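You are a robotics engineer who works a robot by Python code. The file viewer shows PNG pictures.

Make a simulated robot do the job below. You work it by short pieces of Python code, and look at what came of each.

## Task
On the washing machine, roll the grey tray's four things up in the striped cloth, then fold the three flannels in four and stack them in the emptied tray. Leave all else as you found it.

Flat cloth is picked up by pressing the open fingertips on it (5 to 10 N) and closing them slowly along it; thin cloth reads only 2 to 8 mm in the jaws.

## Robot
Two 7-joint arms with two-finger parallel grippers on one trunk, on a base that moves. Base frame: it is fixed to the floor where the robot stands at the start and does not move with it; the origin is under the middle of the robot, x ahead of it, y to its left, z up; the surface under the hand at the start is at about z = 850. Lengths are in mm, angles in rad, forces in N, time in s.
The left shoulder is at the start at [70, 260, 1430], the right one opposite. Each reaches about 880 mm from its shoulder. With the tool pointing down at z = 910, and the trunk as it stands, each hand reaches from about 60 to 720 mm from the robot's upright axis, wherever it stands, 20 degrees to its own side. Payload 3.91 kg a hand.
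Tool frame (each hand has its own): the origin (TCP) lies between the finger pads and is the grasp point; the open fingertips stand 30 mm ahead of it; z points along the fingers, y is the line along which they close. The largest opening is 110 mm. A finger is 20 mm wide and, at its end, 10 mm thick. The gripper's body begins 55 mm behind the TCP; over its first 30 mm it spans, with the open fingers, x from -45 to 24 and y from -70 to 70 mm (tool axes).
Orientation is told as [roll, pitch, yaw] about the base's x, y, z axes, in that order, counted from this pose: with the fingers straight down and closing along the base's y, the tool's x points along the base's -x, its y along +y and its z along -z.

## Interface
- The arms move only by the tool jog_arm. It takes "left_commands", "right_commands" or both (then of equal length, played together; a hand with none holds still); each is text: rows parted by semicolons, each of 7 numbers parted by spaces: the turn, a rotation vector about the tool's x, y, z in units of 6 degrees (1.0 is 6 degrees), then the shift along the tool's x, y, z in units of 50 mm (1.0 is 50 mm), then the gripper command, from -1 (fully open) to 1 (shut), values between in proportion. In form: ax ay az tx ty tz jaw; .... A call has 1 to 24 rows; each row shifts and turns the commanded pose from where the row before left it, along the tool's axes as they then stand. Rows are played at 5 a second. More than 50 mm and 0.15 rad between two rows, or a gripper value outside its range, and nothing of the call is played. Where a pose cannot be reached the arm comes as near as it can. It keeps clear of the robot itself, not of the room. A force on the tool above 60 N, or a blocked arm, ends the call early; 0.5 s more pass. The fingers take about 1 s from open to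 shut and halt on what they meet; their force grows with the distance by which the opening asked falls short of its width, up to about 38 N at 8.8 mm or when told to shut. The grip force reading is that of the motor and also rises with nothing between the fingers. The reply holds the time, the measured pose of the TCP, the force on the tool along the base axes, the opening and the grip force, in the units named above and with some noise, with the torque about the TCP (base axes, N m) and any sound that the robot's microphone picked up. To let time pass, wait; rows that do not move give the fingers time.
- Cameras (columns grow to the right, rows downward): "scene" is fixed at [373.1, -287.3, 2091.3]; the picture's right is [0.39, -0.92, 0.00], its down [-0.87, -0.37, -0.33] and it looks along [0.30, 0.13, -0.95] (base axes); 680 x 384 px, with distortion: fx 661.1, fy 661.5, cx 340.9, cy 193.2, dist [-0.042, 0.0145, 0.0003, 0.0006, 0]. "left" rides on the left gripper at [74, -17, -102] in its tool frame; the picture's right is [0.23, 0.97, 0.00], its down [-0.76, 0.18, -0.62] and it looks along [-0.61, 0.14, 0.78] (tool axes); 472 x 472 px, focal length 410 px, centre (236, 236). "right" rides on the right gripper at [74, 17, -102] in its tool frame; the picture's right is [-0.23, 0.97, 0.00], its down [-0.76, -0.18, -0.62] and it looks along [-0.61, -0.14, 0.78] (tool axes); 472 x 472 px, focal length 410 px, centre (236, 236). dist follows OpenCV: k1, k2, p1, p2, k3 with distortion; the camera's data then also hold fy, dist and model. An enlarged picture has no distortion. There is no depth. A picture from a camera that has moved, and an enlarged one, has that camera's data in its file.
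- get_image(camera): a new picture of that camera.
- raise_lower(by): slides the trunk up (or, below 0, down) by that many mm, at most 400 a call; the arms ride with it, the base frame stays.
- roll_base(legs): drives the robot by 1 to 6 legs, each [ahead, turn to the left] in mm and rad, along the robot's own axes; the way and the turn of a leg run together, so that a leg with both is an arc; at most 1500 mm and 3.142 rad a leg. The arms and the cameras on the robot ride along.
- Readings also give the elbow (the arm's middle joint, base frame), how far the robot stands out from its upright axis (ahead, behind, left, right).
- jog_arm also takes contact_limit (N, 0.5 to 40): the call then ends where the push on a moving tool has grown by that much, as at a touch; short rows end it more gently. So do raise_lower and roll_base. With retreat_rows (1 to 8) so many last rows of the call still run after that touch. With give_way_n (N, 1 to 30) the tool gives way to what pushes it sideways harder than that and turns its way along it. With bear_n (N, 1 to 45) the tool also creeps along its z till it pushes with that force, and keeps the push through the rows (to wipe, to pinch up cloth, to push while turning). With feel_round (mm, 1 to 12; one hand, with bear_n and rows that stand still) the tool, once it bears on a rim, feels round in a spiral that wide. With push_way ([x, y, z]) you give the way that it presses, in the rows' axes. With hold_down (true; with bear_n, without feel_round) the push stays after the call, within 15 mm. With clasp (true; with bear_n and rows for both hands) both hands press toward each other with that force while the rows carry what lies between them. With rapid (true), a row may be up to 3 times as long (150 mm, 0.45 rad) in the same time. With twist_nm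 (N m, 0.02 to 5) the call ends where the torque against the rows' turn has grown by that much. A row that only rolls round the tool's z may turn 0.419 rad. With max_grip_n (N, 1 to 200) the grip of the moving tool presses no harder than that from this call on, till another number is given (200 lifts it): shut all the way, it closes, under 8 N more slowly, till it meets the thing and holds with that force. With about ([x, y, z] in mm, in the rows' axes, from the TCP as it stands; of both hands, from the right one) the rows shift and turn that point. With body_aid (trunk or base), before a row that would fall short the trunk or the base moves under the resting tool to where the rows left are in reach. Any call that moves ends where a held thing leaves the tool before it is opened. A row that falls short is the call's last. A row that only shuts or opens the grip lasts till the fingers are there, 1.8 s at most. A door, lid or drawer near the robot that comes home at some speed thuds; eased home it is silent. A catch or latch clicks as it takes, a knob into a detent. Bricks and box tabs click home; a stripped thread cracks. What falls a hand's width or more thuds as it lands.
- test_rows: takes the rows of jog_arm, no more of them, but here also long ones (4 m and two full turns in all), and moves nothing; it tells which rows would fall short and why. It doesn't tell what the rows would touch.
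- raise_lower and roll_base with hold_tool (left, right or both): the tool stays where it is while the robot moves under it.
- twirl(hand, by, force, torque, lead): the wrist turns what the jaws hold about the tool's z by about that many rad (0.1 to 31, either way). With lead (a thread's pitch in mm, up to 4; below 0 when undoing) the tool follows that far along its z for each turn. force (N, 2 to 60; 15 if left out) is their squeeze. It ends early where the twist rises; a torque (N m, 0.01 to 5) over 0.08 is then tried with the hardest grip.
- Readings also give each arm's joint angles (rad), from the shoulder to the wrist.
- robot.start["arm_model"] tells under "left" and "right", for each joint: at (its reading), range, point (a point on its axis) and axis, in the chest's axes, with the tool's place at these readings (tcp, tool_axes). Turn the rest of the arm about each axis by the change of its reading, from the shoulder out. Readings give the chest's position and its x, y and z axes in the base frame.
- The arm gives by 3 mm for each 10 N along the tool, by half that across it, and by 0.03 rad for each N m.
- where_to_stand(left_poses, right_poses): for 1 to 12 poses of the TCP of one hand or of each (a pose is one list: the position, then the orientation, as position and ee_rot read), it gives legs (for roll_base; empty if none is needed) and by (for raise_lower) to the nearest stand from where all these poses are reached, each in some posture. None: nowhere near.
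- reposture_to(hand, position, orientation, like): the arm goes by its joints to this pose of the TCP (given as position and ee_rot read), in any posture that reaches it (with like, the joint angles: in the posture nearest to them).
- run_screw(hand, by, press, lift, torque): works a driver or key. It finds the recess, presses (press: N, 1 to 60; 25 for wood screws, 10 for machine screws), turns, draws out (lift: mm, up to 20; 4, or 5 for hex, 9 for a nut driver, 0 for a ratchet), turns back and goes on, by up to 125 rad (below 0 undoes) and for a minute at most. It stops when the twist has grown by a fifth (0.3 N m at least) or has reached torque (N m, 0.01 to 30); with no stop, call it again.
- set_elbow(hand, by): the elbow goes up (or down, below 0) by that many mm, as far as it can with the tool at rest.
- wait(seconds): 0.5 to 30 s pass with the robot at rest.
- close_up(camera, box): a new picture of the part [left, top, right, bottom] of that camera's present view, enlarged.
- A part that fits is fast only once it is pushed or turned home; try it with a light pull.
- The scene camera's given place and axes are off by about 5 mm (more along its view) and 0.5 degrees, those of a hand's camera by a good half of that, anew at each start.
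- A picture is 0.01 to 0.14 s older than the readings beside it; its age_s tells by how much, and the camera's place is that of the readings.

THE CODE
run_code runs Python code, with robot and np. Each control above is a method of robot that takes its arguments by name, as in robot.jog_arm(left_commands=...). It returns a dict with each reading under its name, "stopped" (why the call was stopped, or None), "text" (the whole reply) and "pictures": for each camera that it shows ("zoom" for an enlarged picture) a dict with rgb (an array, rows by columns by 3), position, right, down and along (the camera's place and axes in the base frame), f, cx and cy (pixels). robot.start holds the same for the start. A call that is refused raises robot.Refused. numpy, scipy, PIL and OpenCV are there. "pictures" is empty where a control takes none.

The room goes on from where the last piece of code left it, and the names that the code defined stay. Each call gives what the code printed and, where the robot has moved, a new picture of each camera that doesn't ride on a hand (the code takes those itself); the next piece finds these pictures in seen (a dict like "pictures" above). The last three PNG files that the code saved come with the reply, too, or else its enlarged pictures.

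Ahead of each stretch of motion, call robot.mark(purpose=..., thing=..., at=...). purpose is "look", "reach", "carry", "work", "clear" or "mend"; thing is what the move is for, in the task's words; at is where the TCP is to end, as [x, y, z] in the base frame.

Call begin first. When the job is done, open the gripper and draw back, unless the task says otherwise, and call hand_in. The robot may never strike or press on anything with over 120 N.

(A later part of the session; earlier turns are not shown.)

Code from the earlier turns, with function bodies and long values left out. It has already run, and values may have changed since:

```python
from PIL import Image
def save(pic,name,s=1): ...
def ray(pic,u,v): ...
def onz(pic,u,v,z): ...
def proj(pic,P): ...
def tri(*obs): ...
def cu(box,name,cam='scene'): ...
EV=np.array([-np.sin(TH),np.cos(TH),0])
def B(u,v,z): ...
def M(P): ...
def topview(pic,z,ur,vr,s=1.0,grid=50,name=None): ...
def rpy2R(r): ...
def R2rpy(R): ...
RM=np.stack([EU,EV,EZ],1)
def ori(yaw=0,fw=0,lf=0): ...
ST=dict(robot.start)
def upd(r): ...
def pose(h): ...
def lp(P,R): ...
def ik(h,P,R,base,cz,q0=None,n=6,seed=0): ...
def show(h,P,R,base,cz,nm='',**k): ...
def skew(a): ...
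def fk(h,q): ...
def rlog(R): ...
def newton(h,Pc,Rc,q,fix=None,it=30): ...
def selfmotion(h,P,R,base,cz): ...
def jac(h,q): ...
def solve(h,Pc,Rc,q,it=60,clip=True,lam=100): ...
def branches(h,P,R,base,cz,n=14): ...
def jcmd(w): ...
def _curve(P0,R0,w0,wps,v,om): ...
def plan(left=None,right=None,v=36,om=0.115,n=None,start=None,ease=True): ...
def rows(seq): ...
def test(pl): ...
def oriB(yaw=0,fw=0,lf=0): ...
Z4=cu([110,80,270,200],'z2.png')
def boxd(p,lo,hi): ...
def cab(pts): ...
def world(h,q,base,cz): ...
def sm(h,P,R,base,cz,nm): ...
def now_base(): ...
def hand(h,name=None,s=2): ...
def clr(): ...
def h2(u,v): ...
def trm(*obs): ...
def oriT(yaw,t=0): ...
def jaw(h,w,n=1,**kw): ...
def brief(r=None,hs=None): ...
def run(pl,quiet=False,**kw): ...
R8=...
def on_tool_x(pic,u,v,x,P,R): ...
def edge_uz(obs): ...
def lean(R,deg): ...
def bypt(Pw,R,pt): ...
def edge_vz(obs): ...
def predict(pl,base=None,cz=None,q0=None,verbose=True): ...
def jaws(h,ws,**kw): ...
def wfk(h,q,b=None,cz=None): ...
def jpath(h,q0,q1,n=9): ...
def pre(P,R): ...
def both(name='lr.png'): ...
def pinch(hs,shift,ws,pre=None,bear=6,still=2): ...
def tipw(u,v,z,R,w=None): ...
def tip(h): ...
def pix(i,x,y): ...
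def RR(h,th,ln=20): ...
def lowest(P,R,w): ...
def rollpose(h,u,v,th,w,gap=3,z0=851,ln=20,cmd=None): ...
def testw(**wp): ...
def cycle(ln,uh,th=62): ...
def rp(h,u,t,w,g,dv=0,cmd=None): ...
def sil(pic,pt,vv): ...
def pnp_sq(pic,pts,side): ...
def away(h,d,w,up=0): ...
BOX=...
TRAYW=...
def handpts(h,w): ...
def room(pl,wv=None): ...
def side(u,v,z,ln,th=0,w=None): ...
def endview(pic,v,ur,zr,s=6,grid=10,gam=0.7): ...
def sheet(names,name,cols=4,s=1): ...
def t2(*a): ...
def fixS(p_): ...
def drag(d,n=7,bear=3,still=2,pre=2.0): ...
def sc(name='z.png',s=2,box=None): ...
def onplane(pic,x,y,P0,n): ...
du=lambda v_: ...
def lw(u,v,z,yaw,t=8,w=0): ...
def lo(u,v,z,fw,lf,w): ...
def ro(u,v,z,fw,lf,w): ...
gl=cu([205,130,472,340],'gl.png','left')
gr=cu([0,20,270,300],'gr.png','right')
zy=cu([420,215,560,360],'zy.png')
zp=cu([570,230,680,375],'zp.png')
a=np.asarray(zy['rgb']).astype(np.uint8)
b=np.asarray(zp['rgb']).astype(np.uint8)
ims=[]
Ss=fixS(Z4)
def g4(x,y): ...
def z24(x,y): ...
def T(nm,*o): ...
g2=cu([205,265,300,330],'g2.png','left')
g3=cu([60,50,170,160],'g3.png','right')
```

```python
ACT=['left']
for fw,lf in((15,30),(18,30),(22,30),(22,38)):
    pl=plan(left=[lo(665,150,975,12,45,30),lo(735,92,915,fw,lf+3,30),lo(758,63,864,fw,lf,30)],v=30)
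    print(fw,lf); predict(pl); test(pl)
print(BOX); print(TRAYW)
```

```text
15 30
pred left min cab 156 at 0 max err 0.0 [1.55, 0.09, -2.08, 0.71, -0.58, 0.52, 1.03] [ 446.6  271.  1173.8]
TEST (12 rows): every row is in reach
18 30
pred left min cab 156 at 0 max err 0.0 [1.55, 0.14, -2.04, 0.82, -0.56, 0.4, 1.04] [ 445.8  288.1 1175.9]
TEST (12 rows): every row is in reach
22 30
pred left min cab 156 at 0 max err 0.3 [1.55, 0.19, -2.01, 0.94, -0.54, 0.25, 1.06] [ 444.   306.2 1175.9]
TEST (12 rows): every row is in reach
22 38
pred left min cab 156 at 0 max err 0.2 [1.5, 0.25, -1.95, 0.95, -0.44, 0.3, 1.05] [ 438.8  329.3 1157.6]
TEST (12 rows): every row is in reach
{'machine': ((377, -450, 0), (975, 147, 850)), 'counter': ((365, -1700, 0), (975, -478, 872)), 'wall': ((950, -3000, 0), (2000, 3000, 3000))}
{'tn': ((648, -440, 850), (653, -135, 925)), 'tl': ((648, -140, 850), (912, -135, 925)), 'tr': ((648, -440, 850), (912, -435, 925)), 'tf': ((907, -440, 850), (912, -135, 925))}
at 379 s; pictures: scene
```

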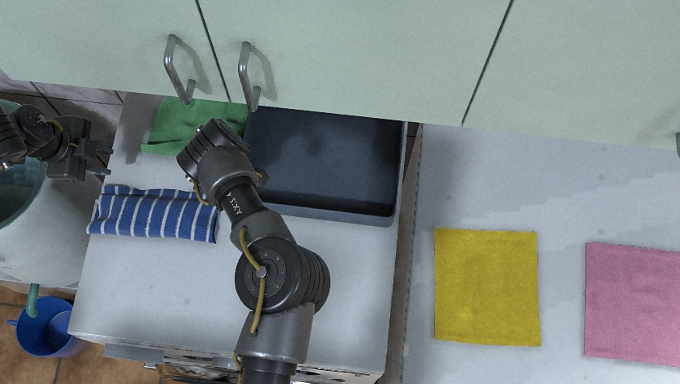

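```python
BOX['roll']=((568,-100,850),(655,148,882))
pl=plan(left=[lo(672,145,975,13,44,30)],v=30)
room(pl)
robot.mark(purpose='look',thing='flannels on the counter',at=pl['left'][-1][0].tolist())
run(pl)
L=hand('left','l.png',2)
pp=proj(L,[B(550,v,872) for v in(-620,-915,-1200,-1500)]); print(pp)
x,y=pp[2]
zz=cu([int(x-110),int(y-60),int(x+110),int(y+50)],'zz.png','left'); Image.fromarray(np.asarray(zz['rgb']).astype(np.uint8)[::-1,::-1]).resize((1180,1180),Image.LANCZOS).save('zz.png')
```

```text
room left {}
t=380.3 stopped=None
 l uvz [665.1 165.4 996.9] z^ [0.22, -0.67, -0.7] yaw -81 w 29.6 gf 0.1 F [ 0.7 -1.1 -0.1] elbow [ 390.4  458.3 1229. ] q [1.7, 0.61, -1.87, 1.4, -0.59, 0.43, 1.09]
 base [2.1, -2.1, 0.295] chest z 1197 cab {'left': 257, 'right': 127}
[[ 65.1 211.6]
 [ 74.  228.8]
 [ 79.3 238.9]
 [ 83.  246. ]]
Traceback (most recent call last):
  File "code177", line 9, in <module>
    zz=cu([int(x-110),int(y-60),int(x+110),int(y+50)],'zz.png','left'); Image.fromarray(np.asarray(zz['rgb']).astype(np.uint8)[::-1,::-1]).resize((1180,1180),Image.LANCZOS).save('zz.png')
  File "code2", line 31, in cu
    r=robot.close_up(camera=cam,box=box); z=r['pictures']['zoom']; save(z,name); return z
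Refused: -30 is not a number from 0 to 472
at 380 s; pictures: scene, l.png
```

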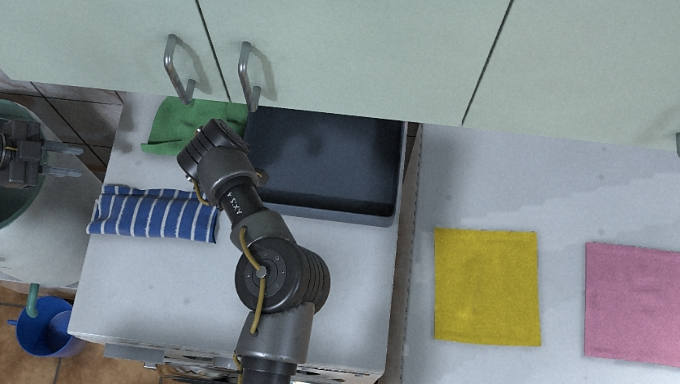

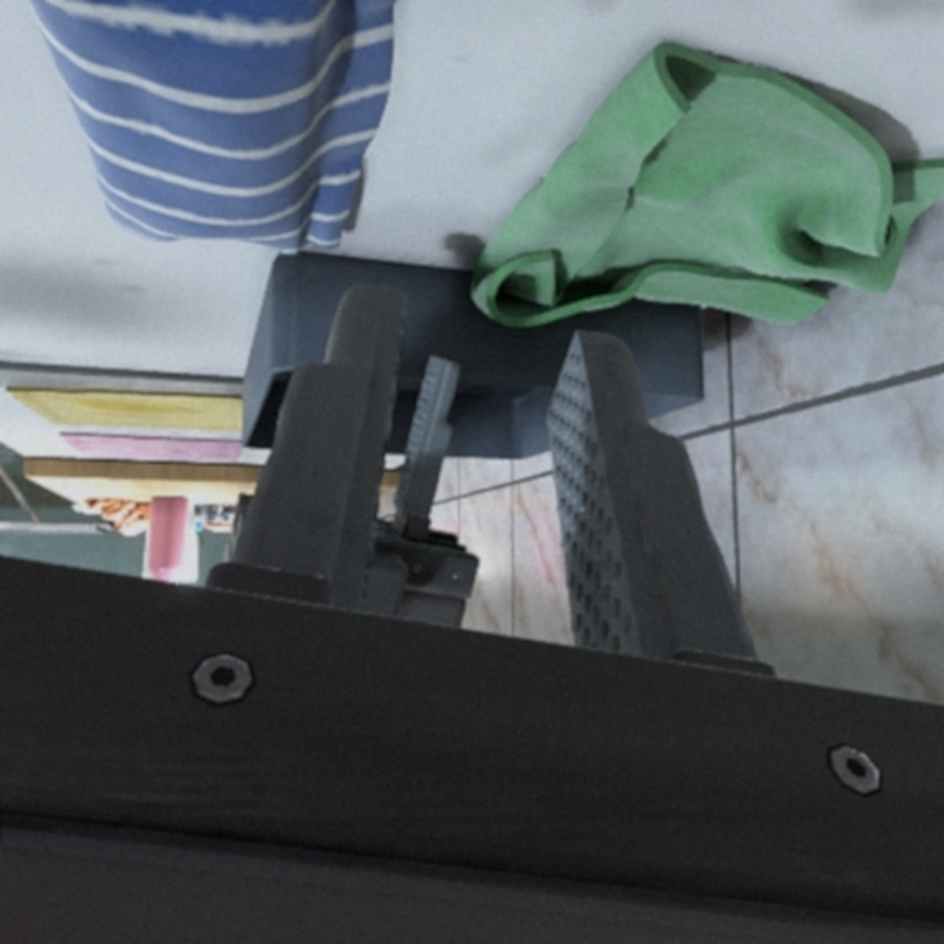

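```python
zz=cu([0,170,135,300],'zz.png','left'); Image.fromarray(np.asarray(zz['rgb']).astype(np.uint8)[::-1,::-1]).resize((1180,1180),Image.LANCZOS).save('zz.png')
g5=cu([225,10,472,180],'g5.png','left'); save(g5,'g5.png',2.4)
for nm,x,y in [('y near-left',8,390),('y near-right',60,423),('p NL',62,434),('p NR',80,450),('board',25,474)]: print(nm,np.round(M(onz(L,*h2(x,y),874))))
```

```text
y near-left [ 470. -459.  874.]
y near-right [ 484. -622.  874.]
p NL [ 474. -700.  874.]
p NR [ 475. -835.  874.]
board [  353. -1161.   874.]
at 380 s; pictures: zz.png, g5.png
```

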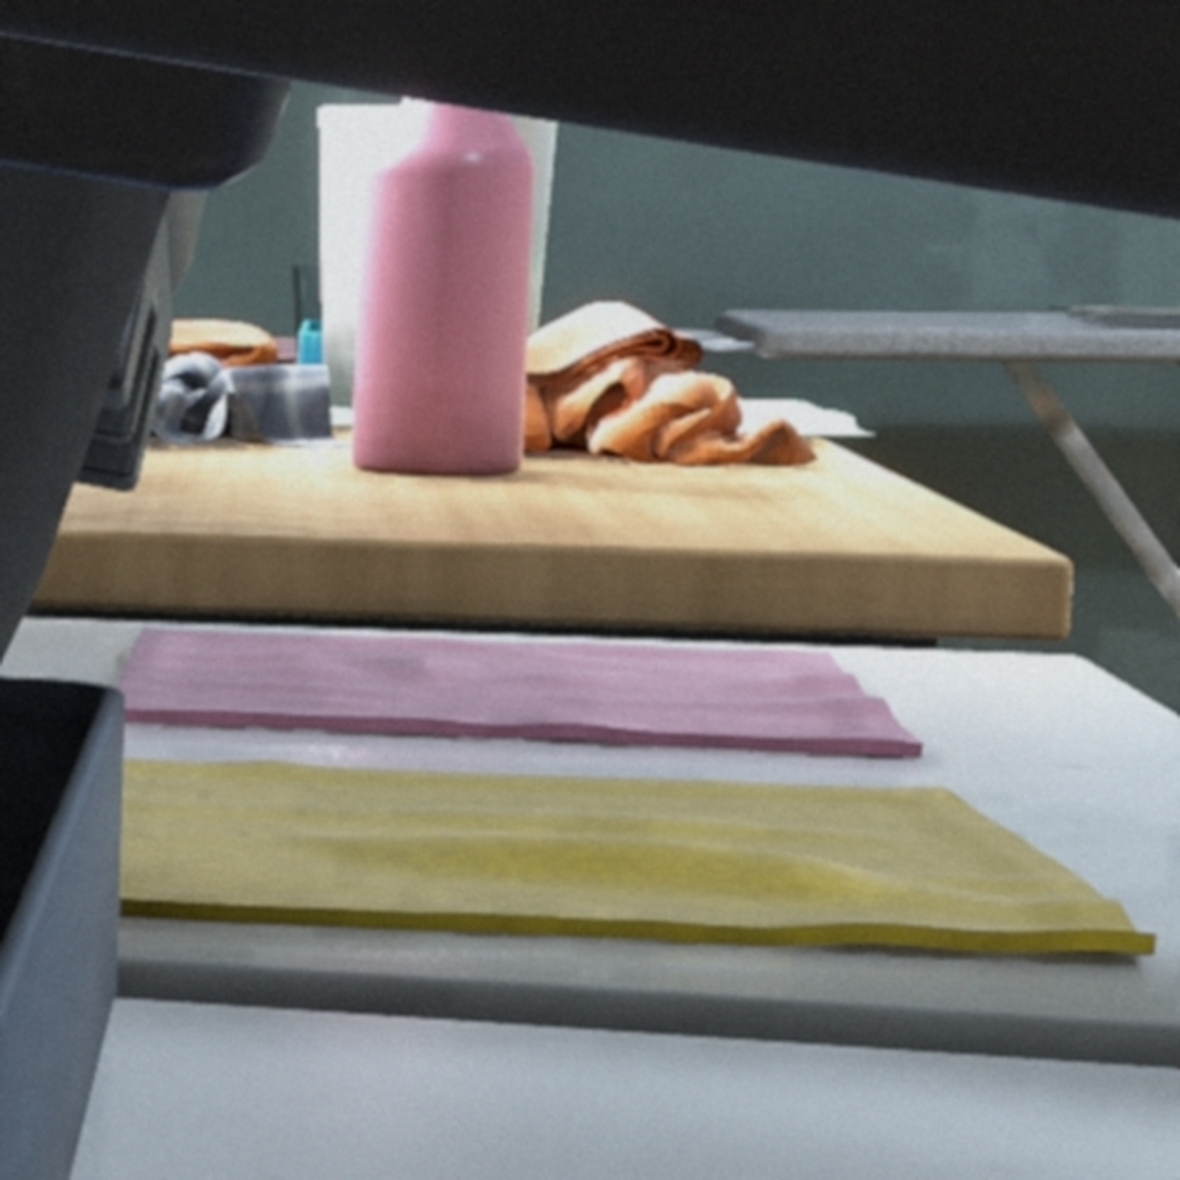

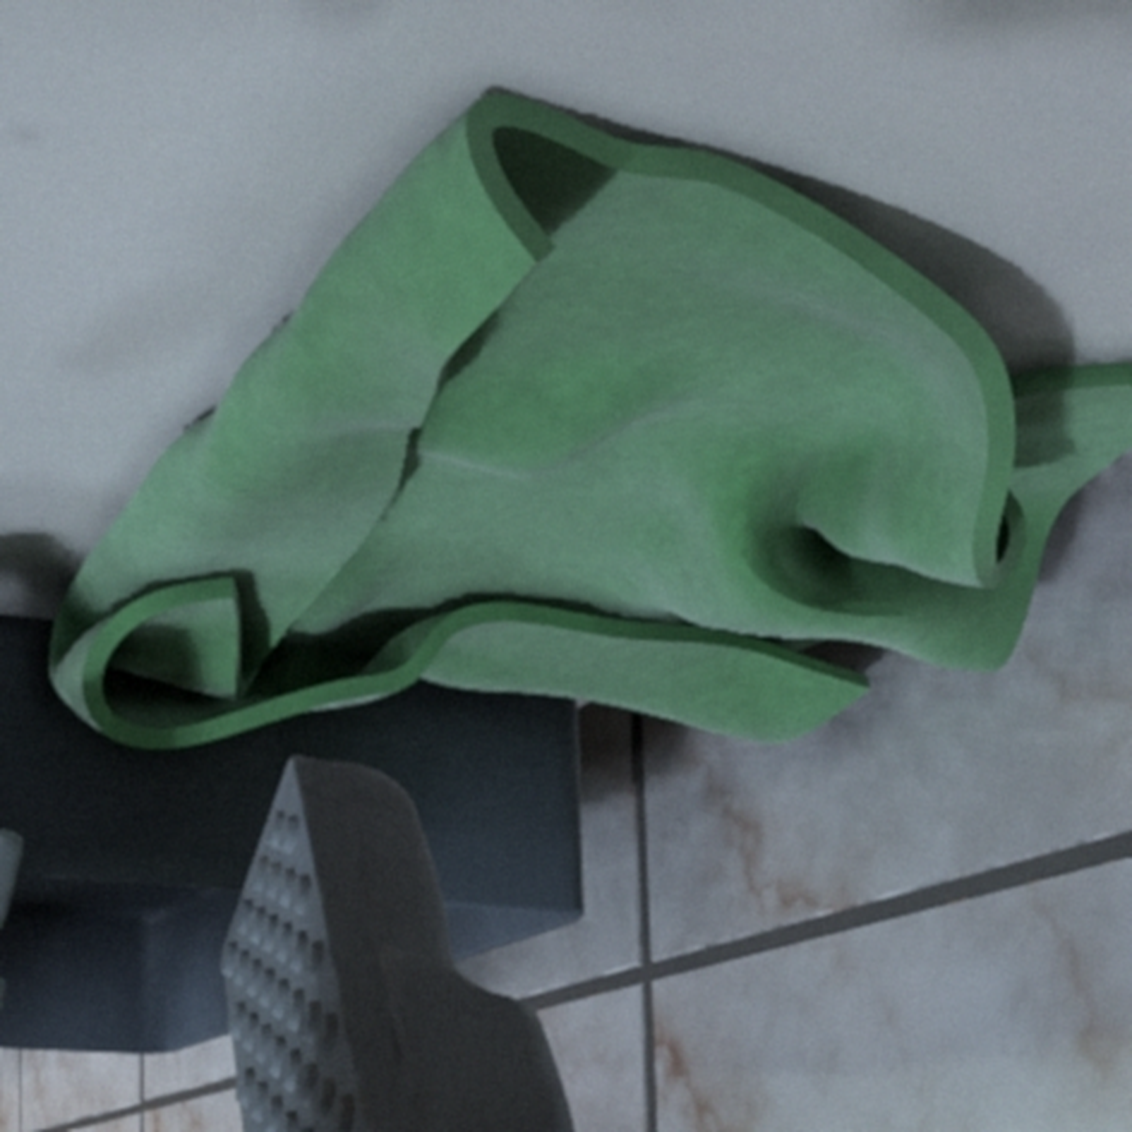

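```python
def zf(x,y): return (471-(x/2.5-.3),471-(y/2.5-.3))
ZY=fixS(zy); ZP=fixS(zp)
T('y NL',(zz,*zf(1154,935)),(ZY,249/1.3,424/1.3))
T('y NR',(zz,*zf(945,788)),(ZY,620/1.3,450/1.3))
T('p NL',(zz,*zf(921,742)),(ZY,769/1.3,485/1.3))
for z in(853,856,860):
    print(z,[np.round(M(onz(zz,*zf(x,y),z))).tolist() for x,y in[(1154,935),(945,788),(921,742),(832,653),(140,630)]])
print('top far right',np.round(M(onz(zz,*zf(1078,657),850))),'wood',np.round(M(onplane(zz,*zf(1070,560),B(0,-1110,0),EV))),np.round(M(onplane(zz,*zf(1070,636),B(0,-1110,0),EV))))
print('bottle',np.round(M(onz(zz,*zf(440,470),900))))
T('NL corner',(Ss,*g4(68,607)),(gr,*z24(935,1033)),(g5,*z24(546,255)))
T('NL fold',(gl,*z24(398,232)),(g5,*z24(487,112)))
T('FR corner',(gl,*z24(918,824)),(g5,*z24(868,686)))
```

```text
y NL [ 450.3 -536.7  860. ] [1.8 1.8]
y NR [ 459.5 -733.8  858.8] [0.9 0.9]
p NL [ 451.9 -812.8  859.1] [2.2 2.2]
853 [[444.0, -576.0, 853.0], [454.0, -773.0, 853.0], [447.0, -859.0, 853.0], [443.0, -1070.0, 853.0], [674.0, -1075.0, 853.0]]
856 [[447.0, -560.0, 856.0], [457.0, -753.0, 856.0], [450.0, -838.0, 856.0], [447.0, -1045.0, 856.0], [673.0, -1050.0, 856.0]]
860 [[452.0, -539.0, 860.0], [461.0, -727.0, 860.0], [455.0, -810.0, 860.0], [451.0, -1012.0, 860.0], [672.0, -1016.0, 860.0]]
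top far right [  360. -1106.   850.] wood [  364. -1110.   884.] [  362. -1110.   857.]
bottle [  565. -1260.   900.]
NL corner [760.   79.1 878.7] [2.3 1.5 2.4]
NL fold [754.5  78.  859.1] [0.7 0.7]
FR corner [955.7 -80.  869.1] [1. 1.]
at 380 s; pictures: none, as the robot has not moved
```

```python
BOX['counter']=((360,-1106,0),(975,-478,853)); BOX['wood']=((360,-2500,0),(975,-1105,886)); BOX['bottle']=((510,-1320,880),(620,-1200,1110))
pl=plan(left=[lo(742,90,910,19,35,36),lo(760,63,865,20,32,36)],v=26)
room(pl); predict(pl)
robot.mark(purpose='reach',thing='green flannel',at=pl['left'][-1][0].tolist())
run(pl)
L=hand('left','l.png',2); R=hand('right','r.png',2); print(tip('left'))
```

```text
room left {('finger', 'machine'): (np.float64(3.2), 8.0)}
pred left min cab 218 at 5 max err 0.3 [1.54, 0.18, -1.99, 0.87, -0.54, 0.33, 1.03] [ 444.2  302.4 1171. ]
t=382.2 stopped=None
 l uvz [749.8  77.5 888.1] z^ [0.34, -0.5, -0.8] yaw -79 w 35.9 gf 0.1 F [ 0.6 -0.9  0.3] elbow [ 443.4  300.2 1170. ] q [1.54, 0.17, -2.0, 0.86, -0.54, 0.35, 1.04]
 base [2.1, -2.1, 0.295] chest z 1196 cab {'left': 230, 'right': 126}
[759.9  62.6 864.1]
at 382 s; pictures: scene, l.png, r.png
```

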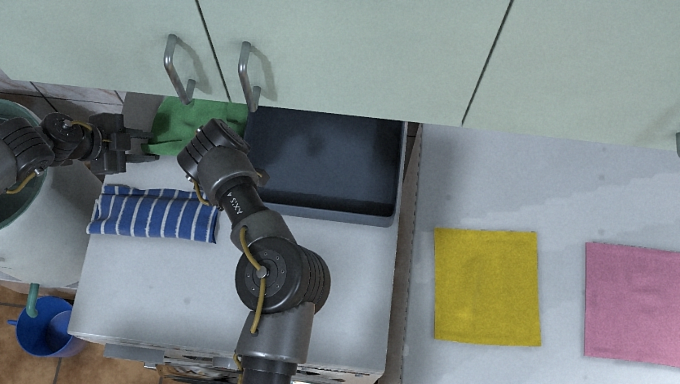

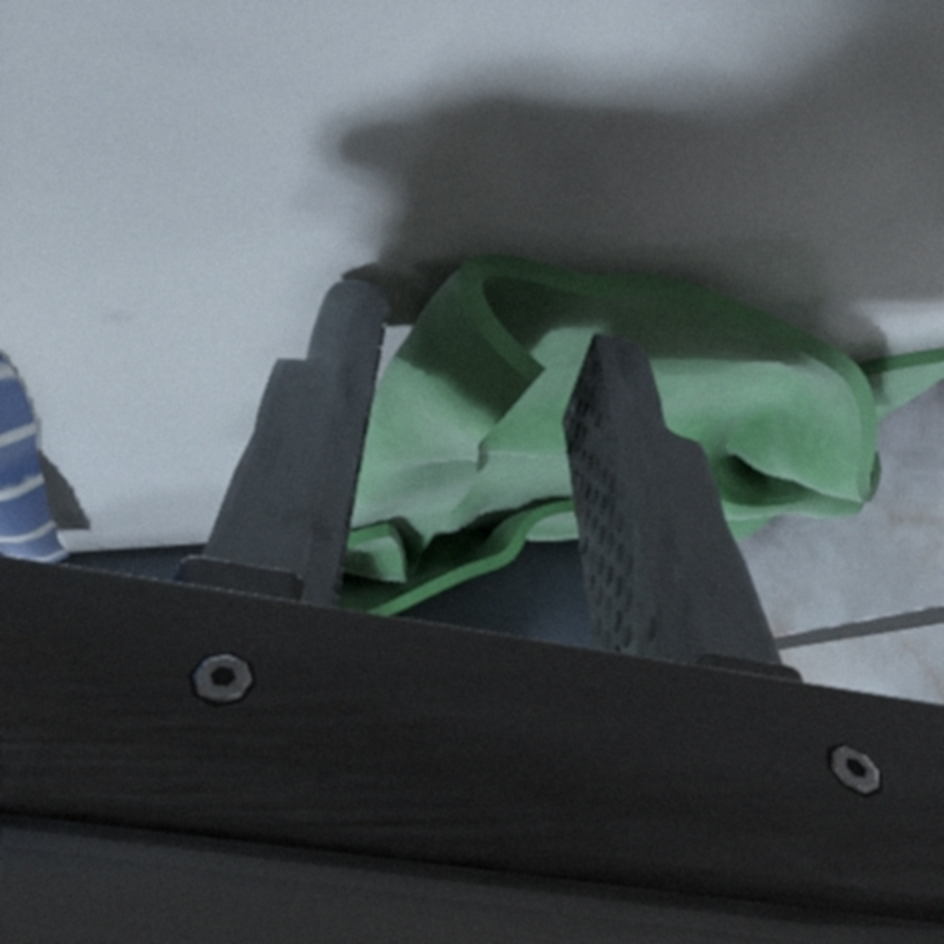

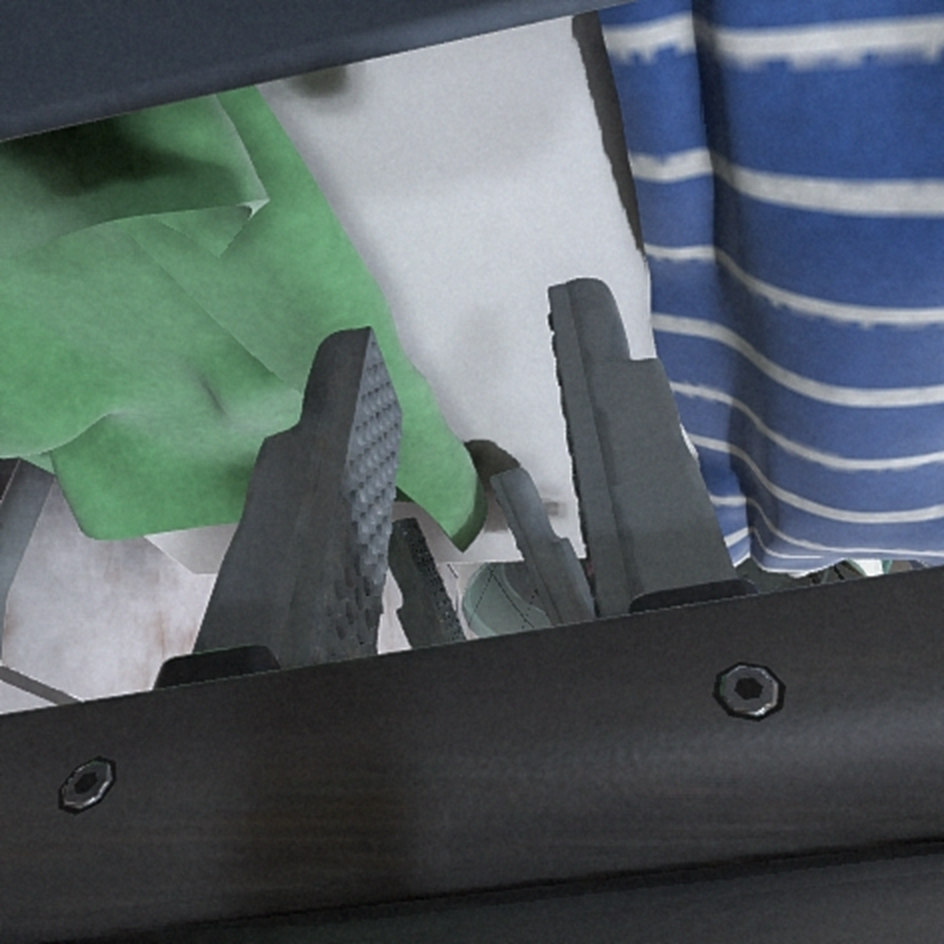

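```python
jaw('left',0); brief()
pl=plan(left=[lo(752,76,900,22,33,0),lo(735,95,1000,35,36,0),lo(722,90,1105,48,38,0)],v=32)
room(pl); predict(pl); test(pl)
robot.mark(purpose='carry',thing='green flannel',at=pl['left'][-1][0].tolist())
if ST['left_grip_width']>1.0: run(pl)
L,R=both('lr.png'); Z=sc('z.png',2,[60,60,300,200]); print(tip('left'))
```

```text
t=383.2 stopped=None
 l uvz [749.8  77.3 887.8] z^ [0.34, -0.5, -0.8] yaw -79 w 2.7 gf 37.9 F [ 0.4 -1.   0.3] elbow [ 444.3  299.9 1170. ] q [1.53, 0.17, -2.0, 0.86, -0.54, 0.35, 1.04]
 base [2.1, -2.1, 0.295] chest z 1196 cab {'left': 232, 'right': 126}
room left {('finger', 'machine'): (np.float64(7.0), 0.0)}
pred left min cab 149 at 10 max err 0.1 [1.87, 0.52, -1.81, 1.7, -0.63, -0.38, 1.4] [ 396.7  422.9 1291.7]
TEST (10 rows): every row is in reach
t=385.6 stopped=None
 l uvz [ 699.1  103.  1121.4] z^ [0.74, -0.41, -0.53] yaw -56 w 2.7 gf 38.1 F [ 0.6 -1.6 -1.4] elbow [ 396.8  423.1 1295. ] q [1.88, 0.51, -1.82, 1.7, -0.64, -0.38, 1.41]
 base [2.0, -2.1, 0.295] chest z 1198 cab {'left': 148, 'right': 126}
[ 721.3   90.7 1105.5]
at 386 s; pictures: scene, lr.png, z.png
```

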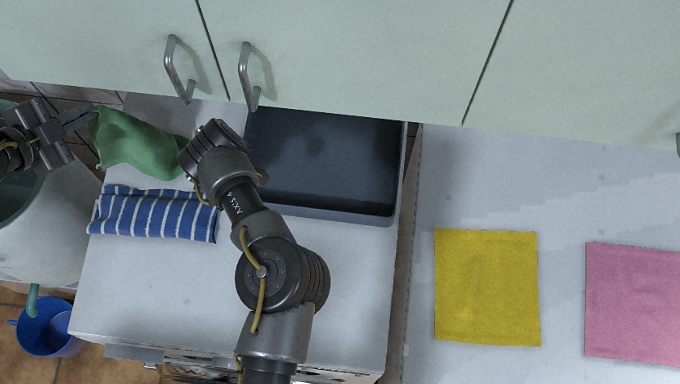

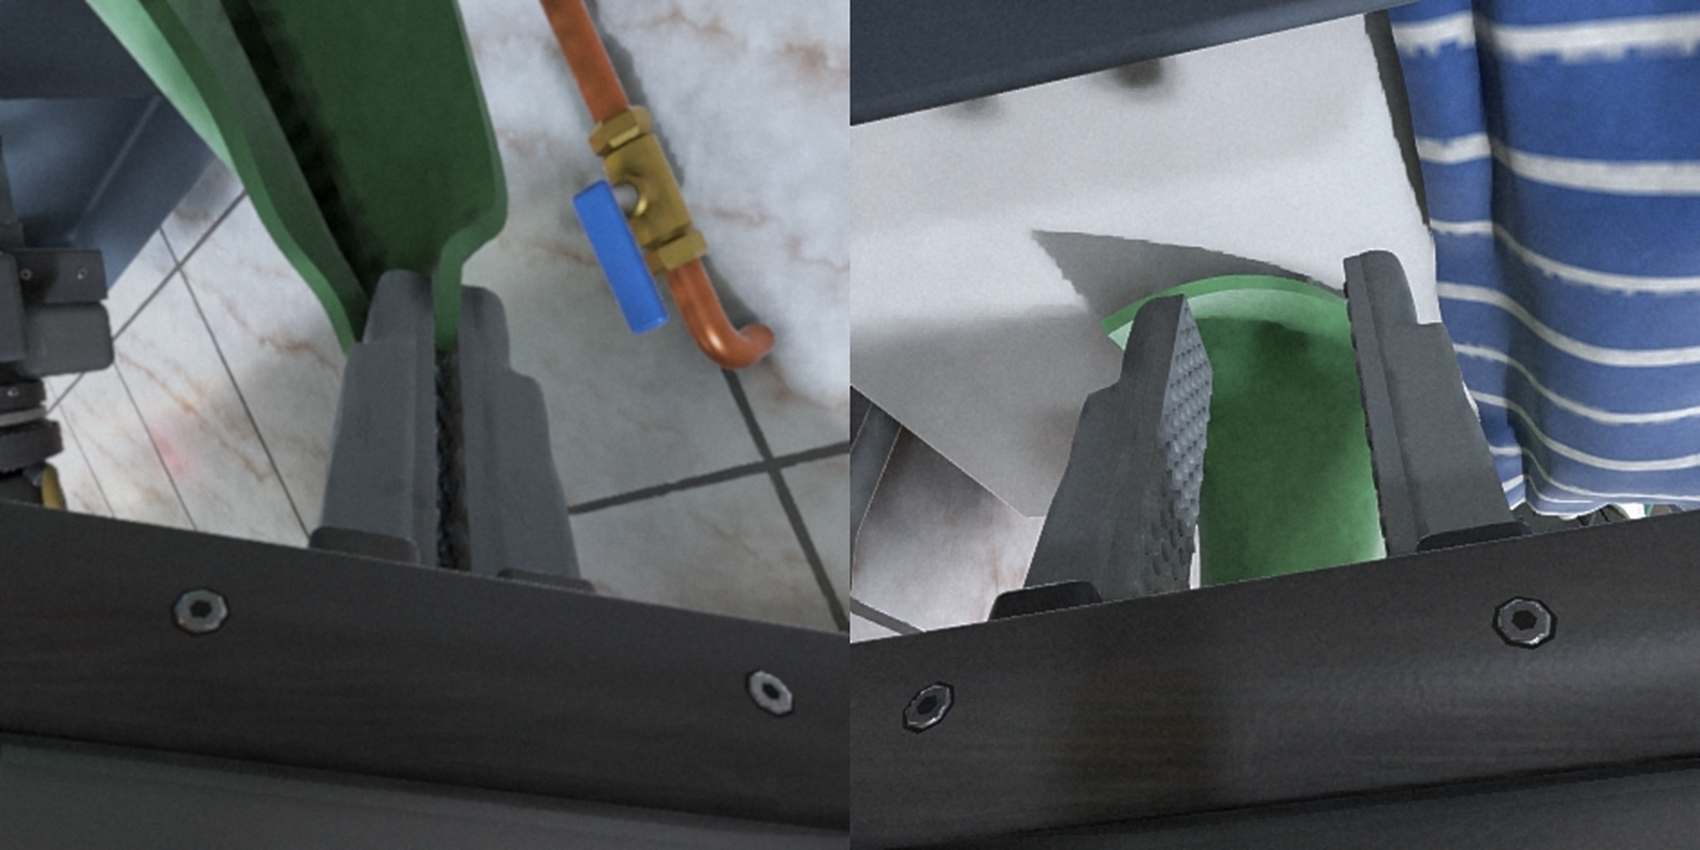

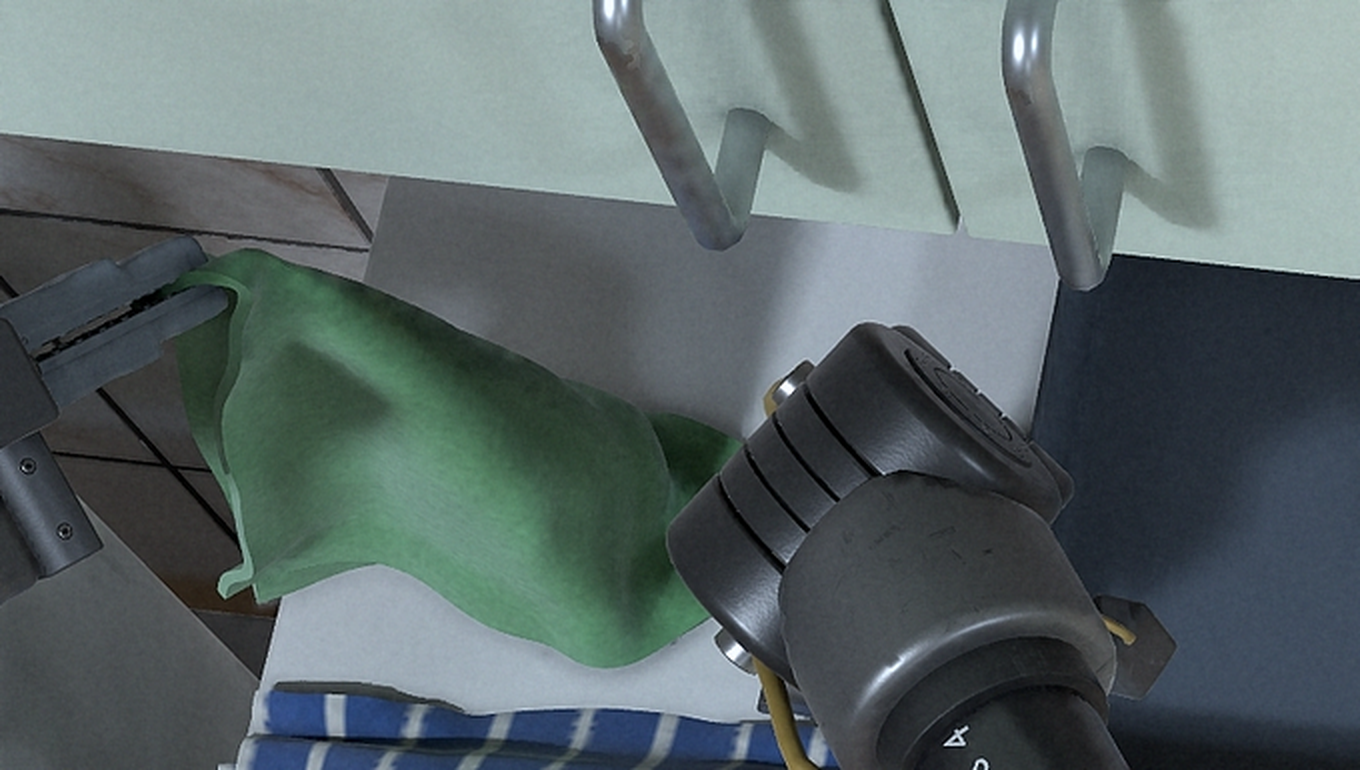

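```python
ACT=['left','right']
BOX['cupb']=((650,-3000,1316),(1000,111,2200)); BOX['handle']=((612,-245,1345),(650,-135,1520))
def rt(u,v,z,yaw,t,w): return tipw(u,v,z,oriT(yaw,t),w)
pl=plan(left=[lo(700,122,1190,54,40,0),lo(660,128,1252,54,40,0),lo(590,105,1262,42,30,0),lo(520,70,1245,22,18,0)],
        right=[ro(680,-85,965,12,24,30),rt(610,-105,1010,78,38,32),rt(530,-125,1040,76,52,34),rt(450,-135,1055,75,62,34)],v=36)
import io,contextlib
predict(pl); test(pl)
def room2(pl,th=45):
    for h,seq in pl.items():
        best={}
        for i,(P,R,w) in enumerate(seq):
            for nm,X in handpts(h,max(w,2)).items():
                Xm=(P+X@R.T)@RM
                for bn in ('cupb','handle'):
                    d=boxd(Xm,*BOX[bn]).min()
                    if d<best.get((nm,bn),(th,))[0]: best[(nm,bn)]=(round(float(d)),i)
        print('cupboard',h,best)
room(pl); room2(pl,70)
```

```text
pred left min cab 147 at 1 max err 0.2 [2.39, 0.38, -1.68, 1.81, -1.21, 0.42, 1.65] [ 317.2  375.1 1460.1]
pred right min cab 100 at 4 max err 0.1 [1.54, 1.15, -1.54, 2.33, -0.5, 0.09, 1.51] [ 262.3 -591.4 1193.1]
TEST (13 rows): every row is in reach
room left {}
room right {}
cupboard left {('body', 'cupb'): (34, 4), ('finger', 'cupb'): (44, 7)}
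cupboard right {}
at 388 s; pictures: scene
```

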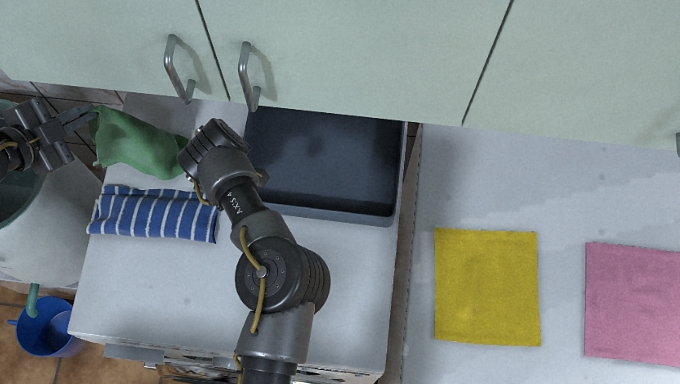

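```python
zc=fixS(cu([0,0,150,110],'zc.png')); save(zc,'zc.png',2)
Sf=fixS(robot.get_image(camera='scene')['pictures']['scene'])
print(np.round(M(onz(Sf,0,82,1316))),np.round(M(onz(Sf,125,92,1316))))
```

```text
[ 654.  119. 1316.] [ 658.  -52. 1316.]
at 388 s; pictures: zc.png
```

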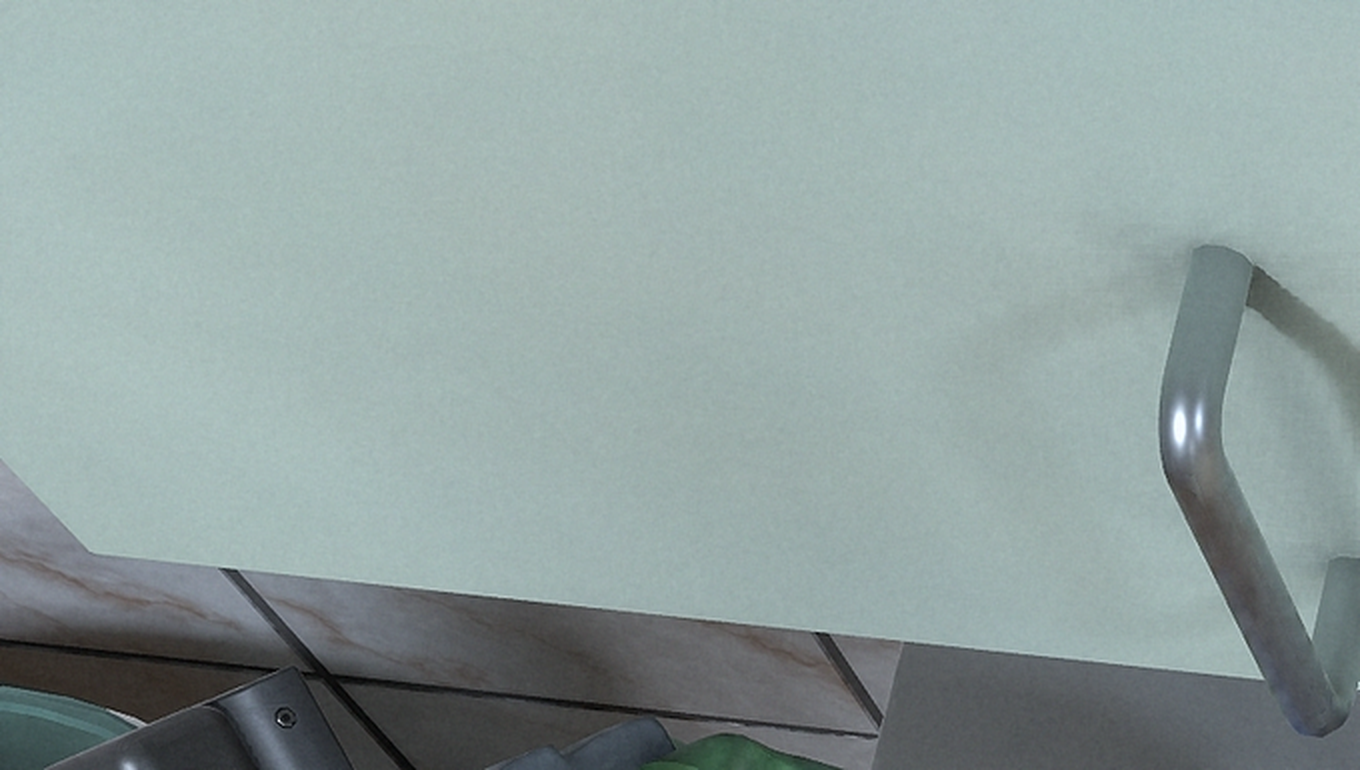

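```python
BOX['cupb']=((650,-3000,1316),(1000,115,2200))
pl=plan(left=[lo(695,135,1185,54,44,0),lo(648,142,1250,54,44,0),lo(580,115,1260,42,32,0),lo(515,70,1235,22,18,0)],
        right=[ro(680,-85,965,12,24,30),rt(610,-105,1010,78,38,32),rt(530,-125,1040,76,52,34),rt(450,-135,1050,75,62,34)],v=34)
predict(pl); room(pl); room2(pl,80)
robot.mark(purpose='carry',thing='green flannel',at=pl['left'][-1][0].tolist())
run(pl)
L,R=both('lr.png'); Z=sc('z.png',2,[0,140,300,360]); print(tip('left'),tip('right'))
```

```text
pred left min cab 149 at 0 max err 0.1 [2.38, 0.39, -1.69, 1.85, -1.19, 0.4, 1.68] [ 317.5  378.3 1458.5]
pred right min cab 100 at 4 max err 0.1 [1.52, 1.15, -1.55, 2.33, -0.49, 0.09, 1.5] [ 262.4 -591.4 1190.9]
room left {}
room right {}
cupboard left {('body', 'cupb'): (53, 5), ('finger', 'cupb'): (56, 7)}
cupboard right {}
t=391.2 stopped=None
 l uvz [ 503.1   78.1 1260. ] z^ [0.38, -0.29, -0.88] yaw -83 w 2.7 gf 38.3 F [ 0.5 -0.8 -0.2] elbow [ 317.5  379.5 1458. ] q [2.38, 0.39, -1.68, 1.86, -1.19, 0.38, 1.7]
 r uvz [ 442.2 -160.5 1063.4] z^ [0.23, 0.85, -0.47] yaw 75 w 32.8 gf 0.0 F [-0.1  0.4  0.4] elbow [ 258.5 -590.6 1190. ] q [1.52, 1.15, -1.55, 2.33, -0.49, 0.09, 1.48]
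 base [2.0, -2.1, 0.295] chest z 1198 cab {'left': 220, 'right': 299}
[ 514.6   69.5 1233.7] [ 449.2 -134.9 1049.4]
at 392 s; pictures: scene, lr.png, z.png
```

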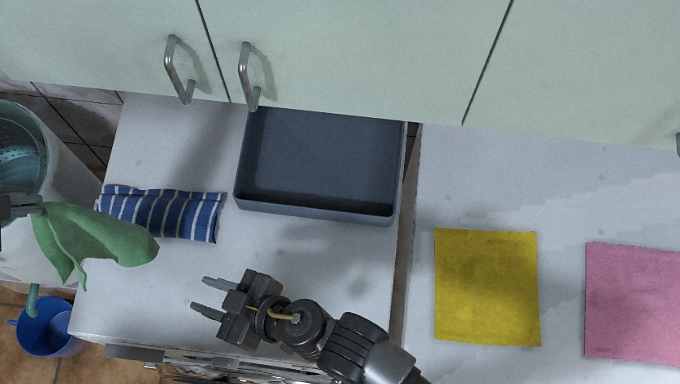

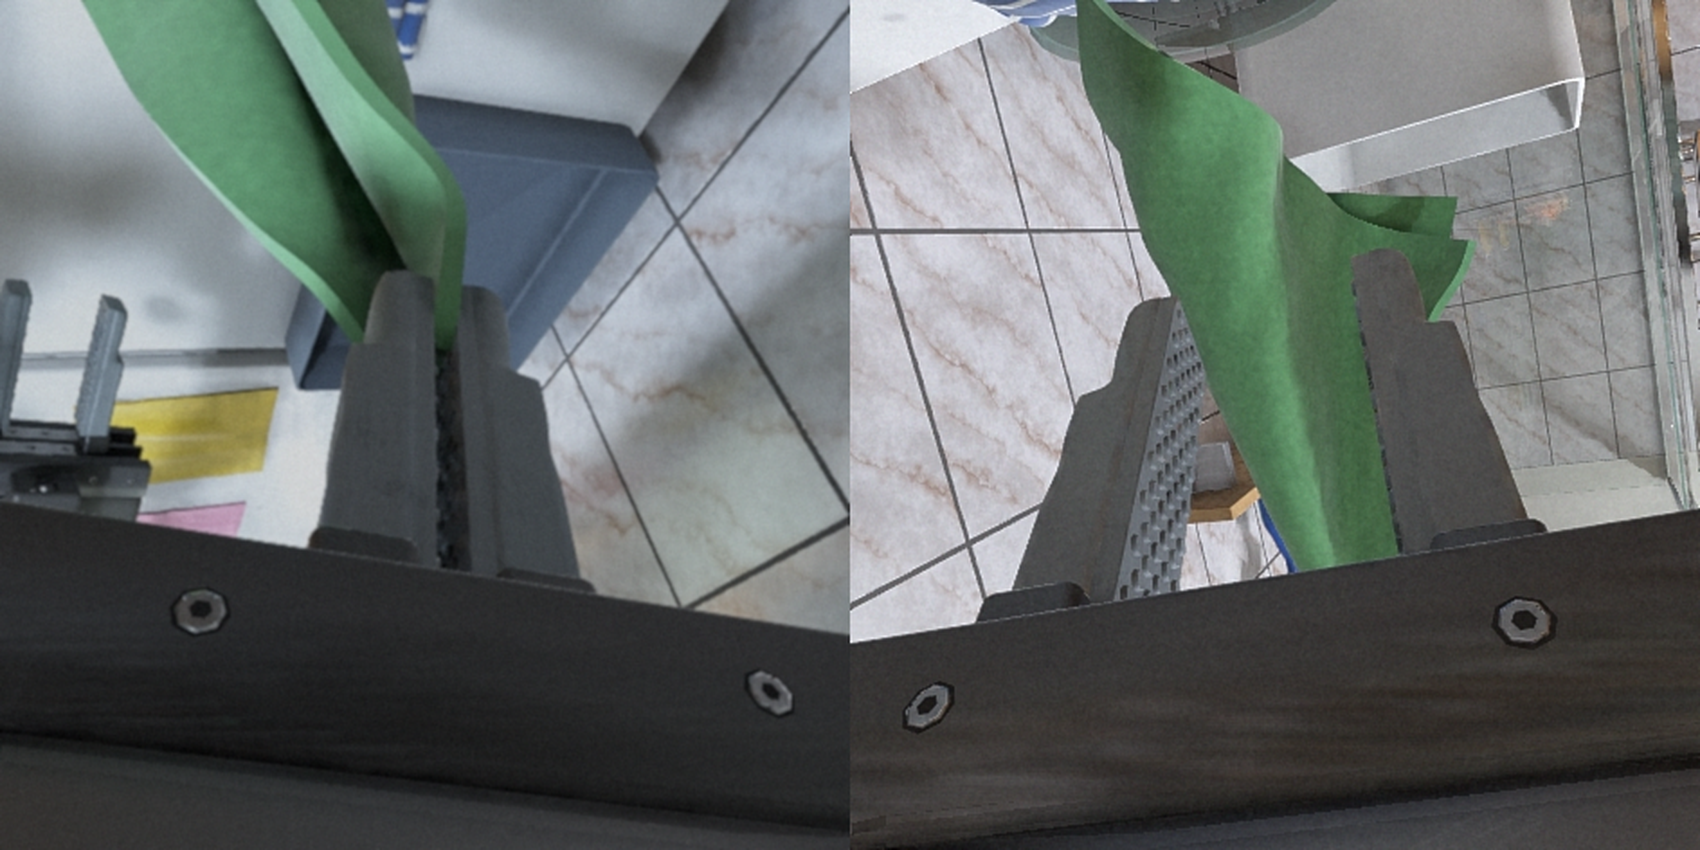

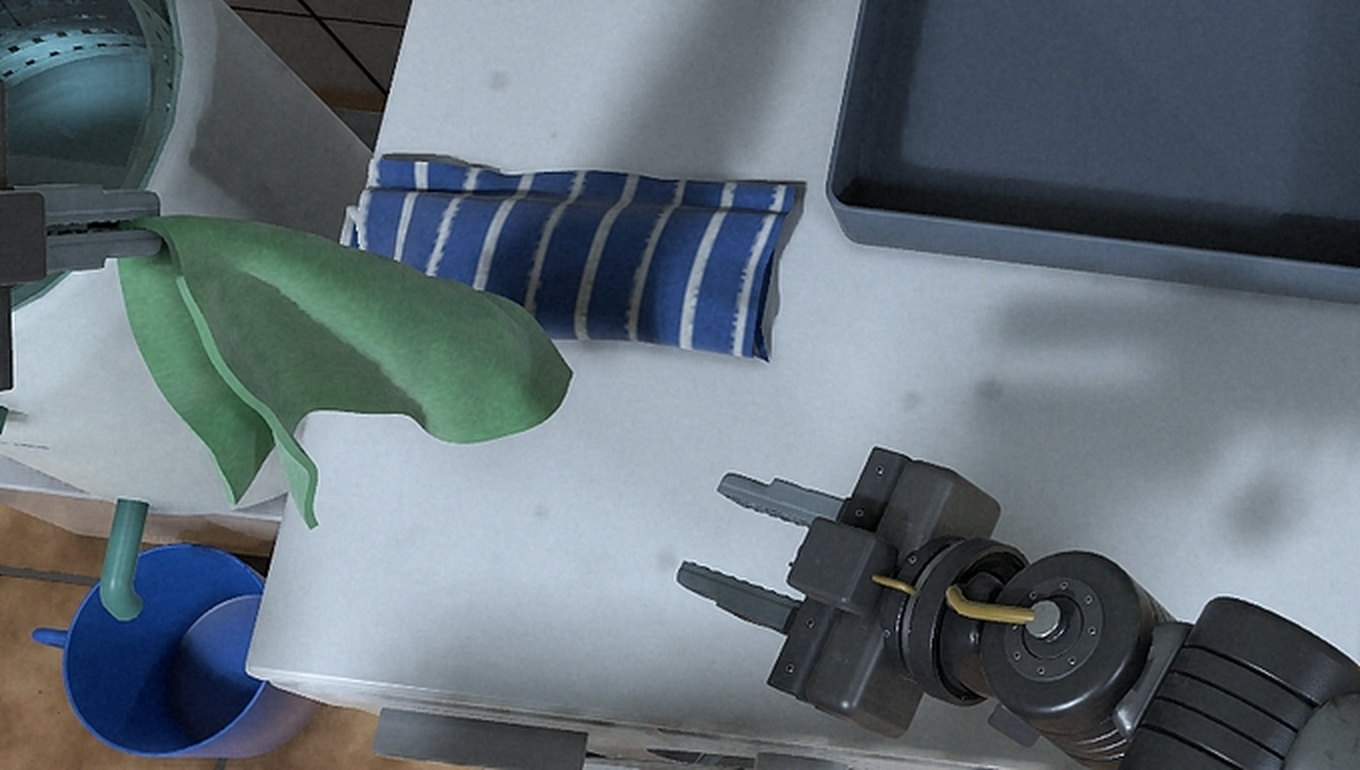

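```python
rz=cu([250,80,370,200],'rz.png','right'); save(rz,'rz.png',2)
sz=fixS(cu([20,200,170,300],'sz.png')); save(sz,'sz.png',2)
NRc=T('NR',(Z,*h2(314,527)),(R,*pix(1,1472,241)))
FLc=T('FL',(Z,*h2(235,505)),(R,*pix(1,1455,197)))
T('FR',(Z,*h2(572,375)),(R,*pix(1,1085,0)))
print(M(R['position']))
```

```text
NR [ 430.5   47.  1042.5] [1.2 1.2]
FL [ 440.    95.8 1020.1] [0.6 0.6]
FR [542.1 -22.  930.5] [1. 1.]
[ 393.3 -277.  1046.3]
at 395 s; pictures: rz.png, sz.png
```

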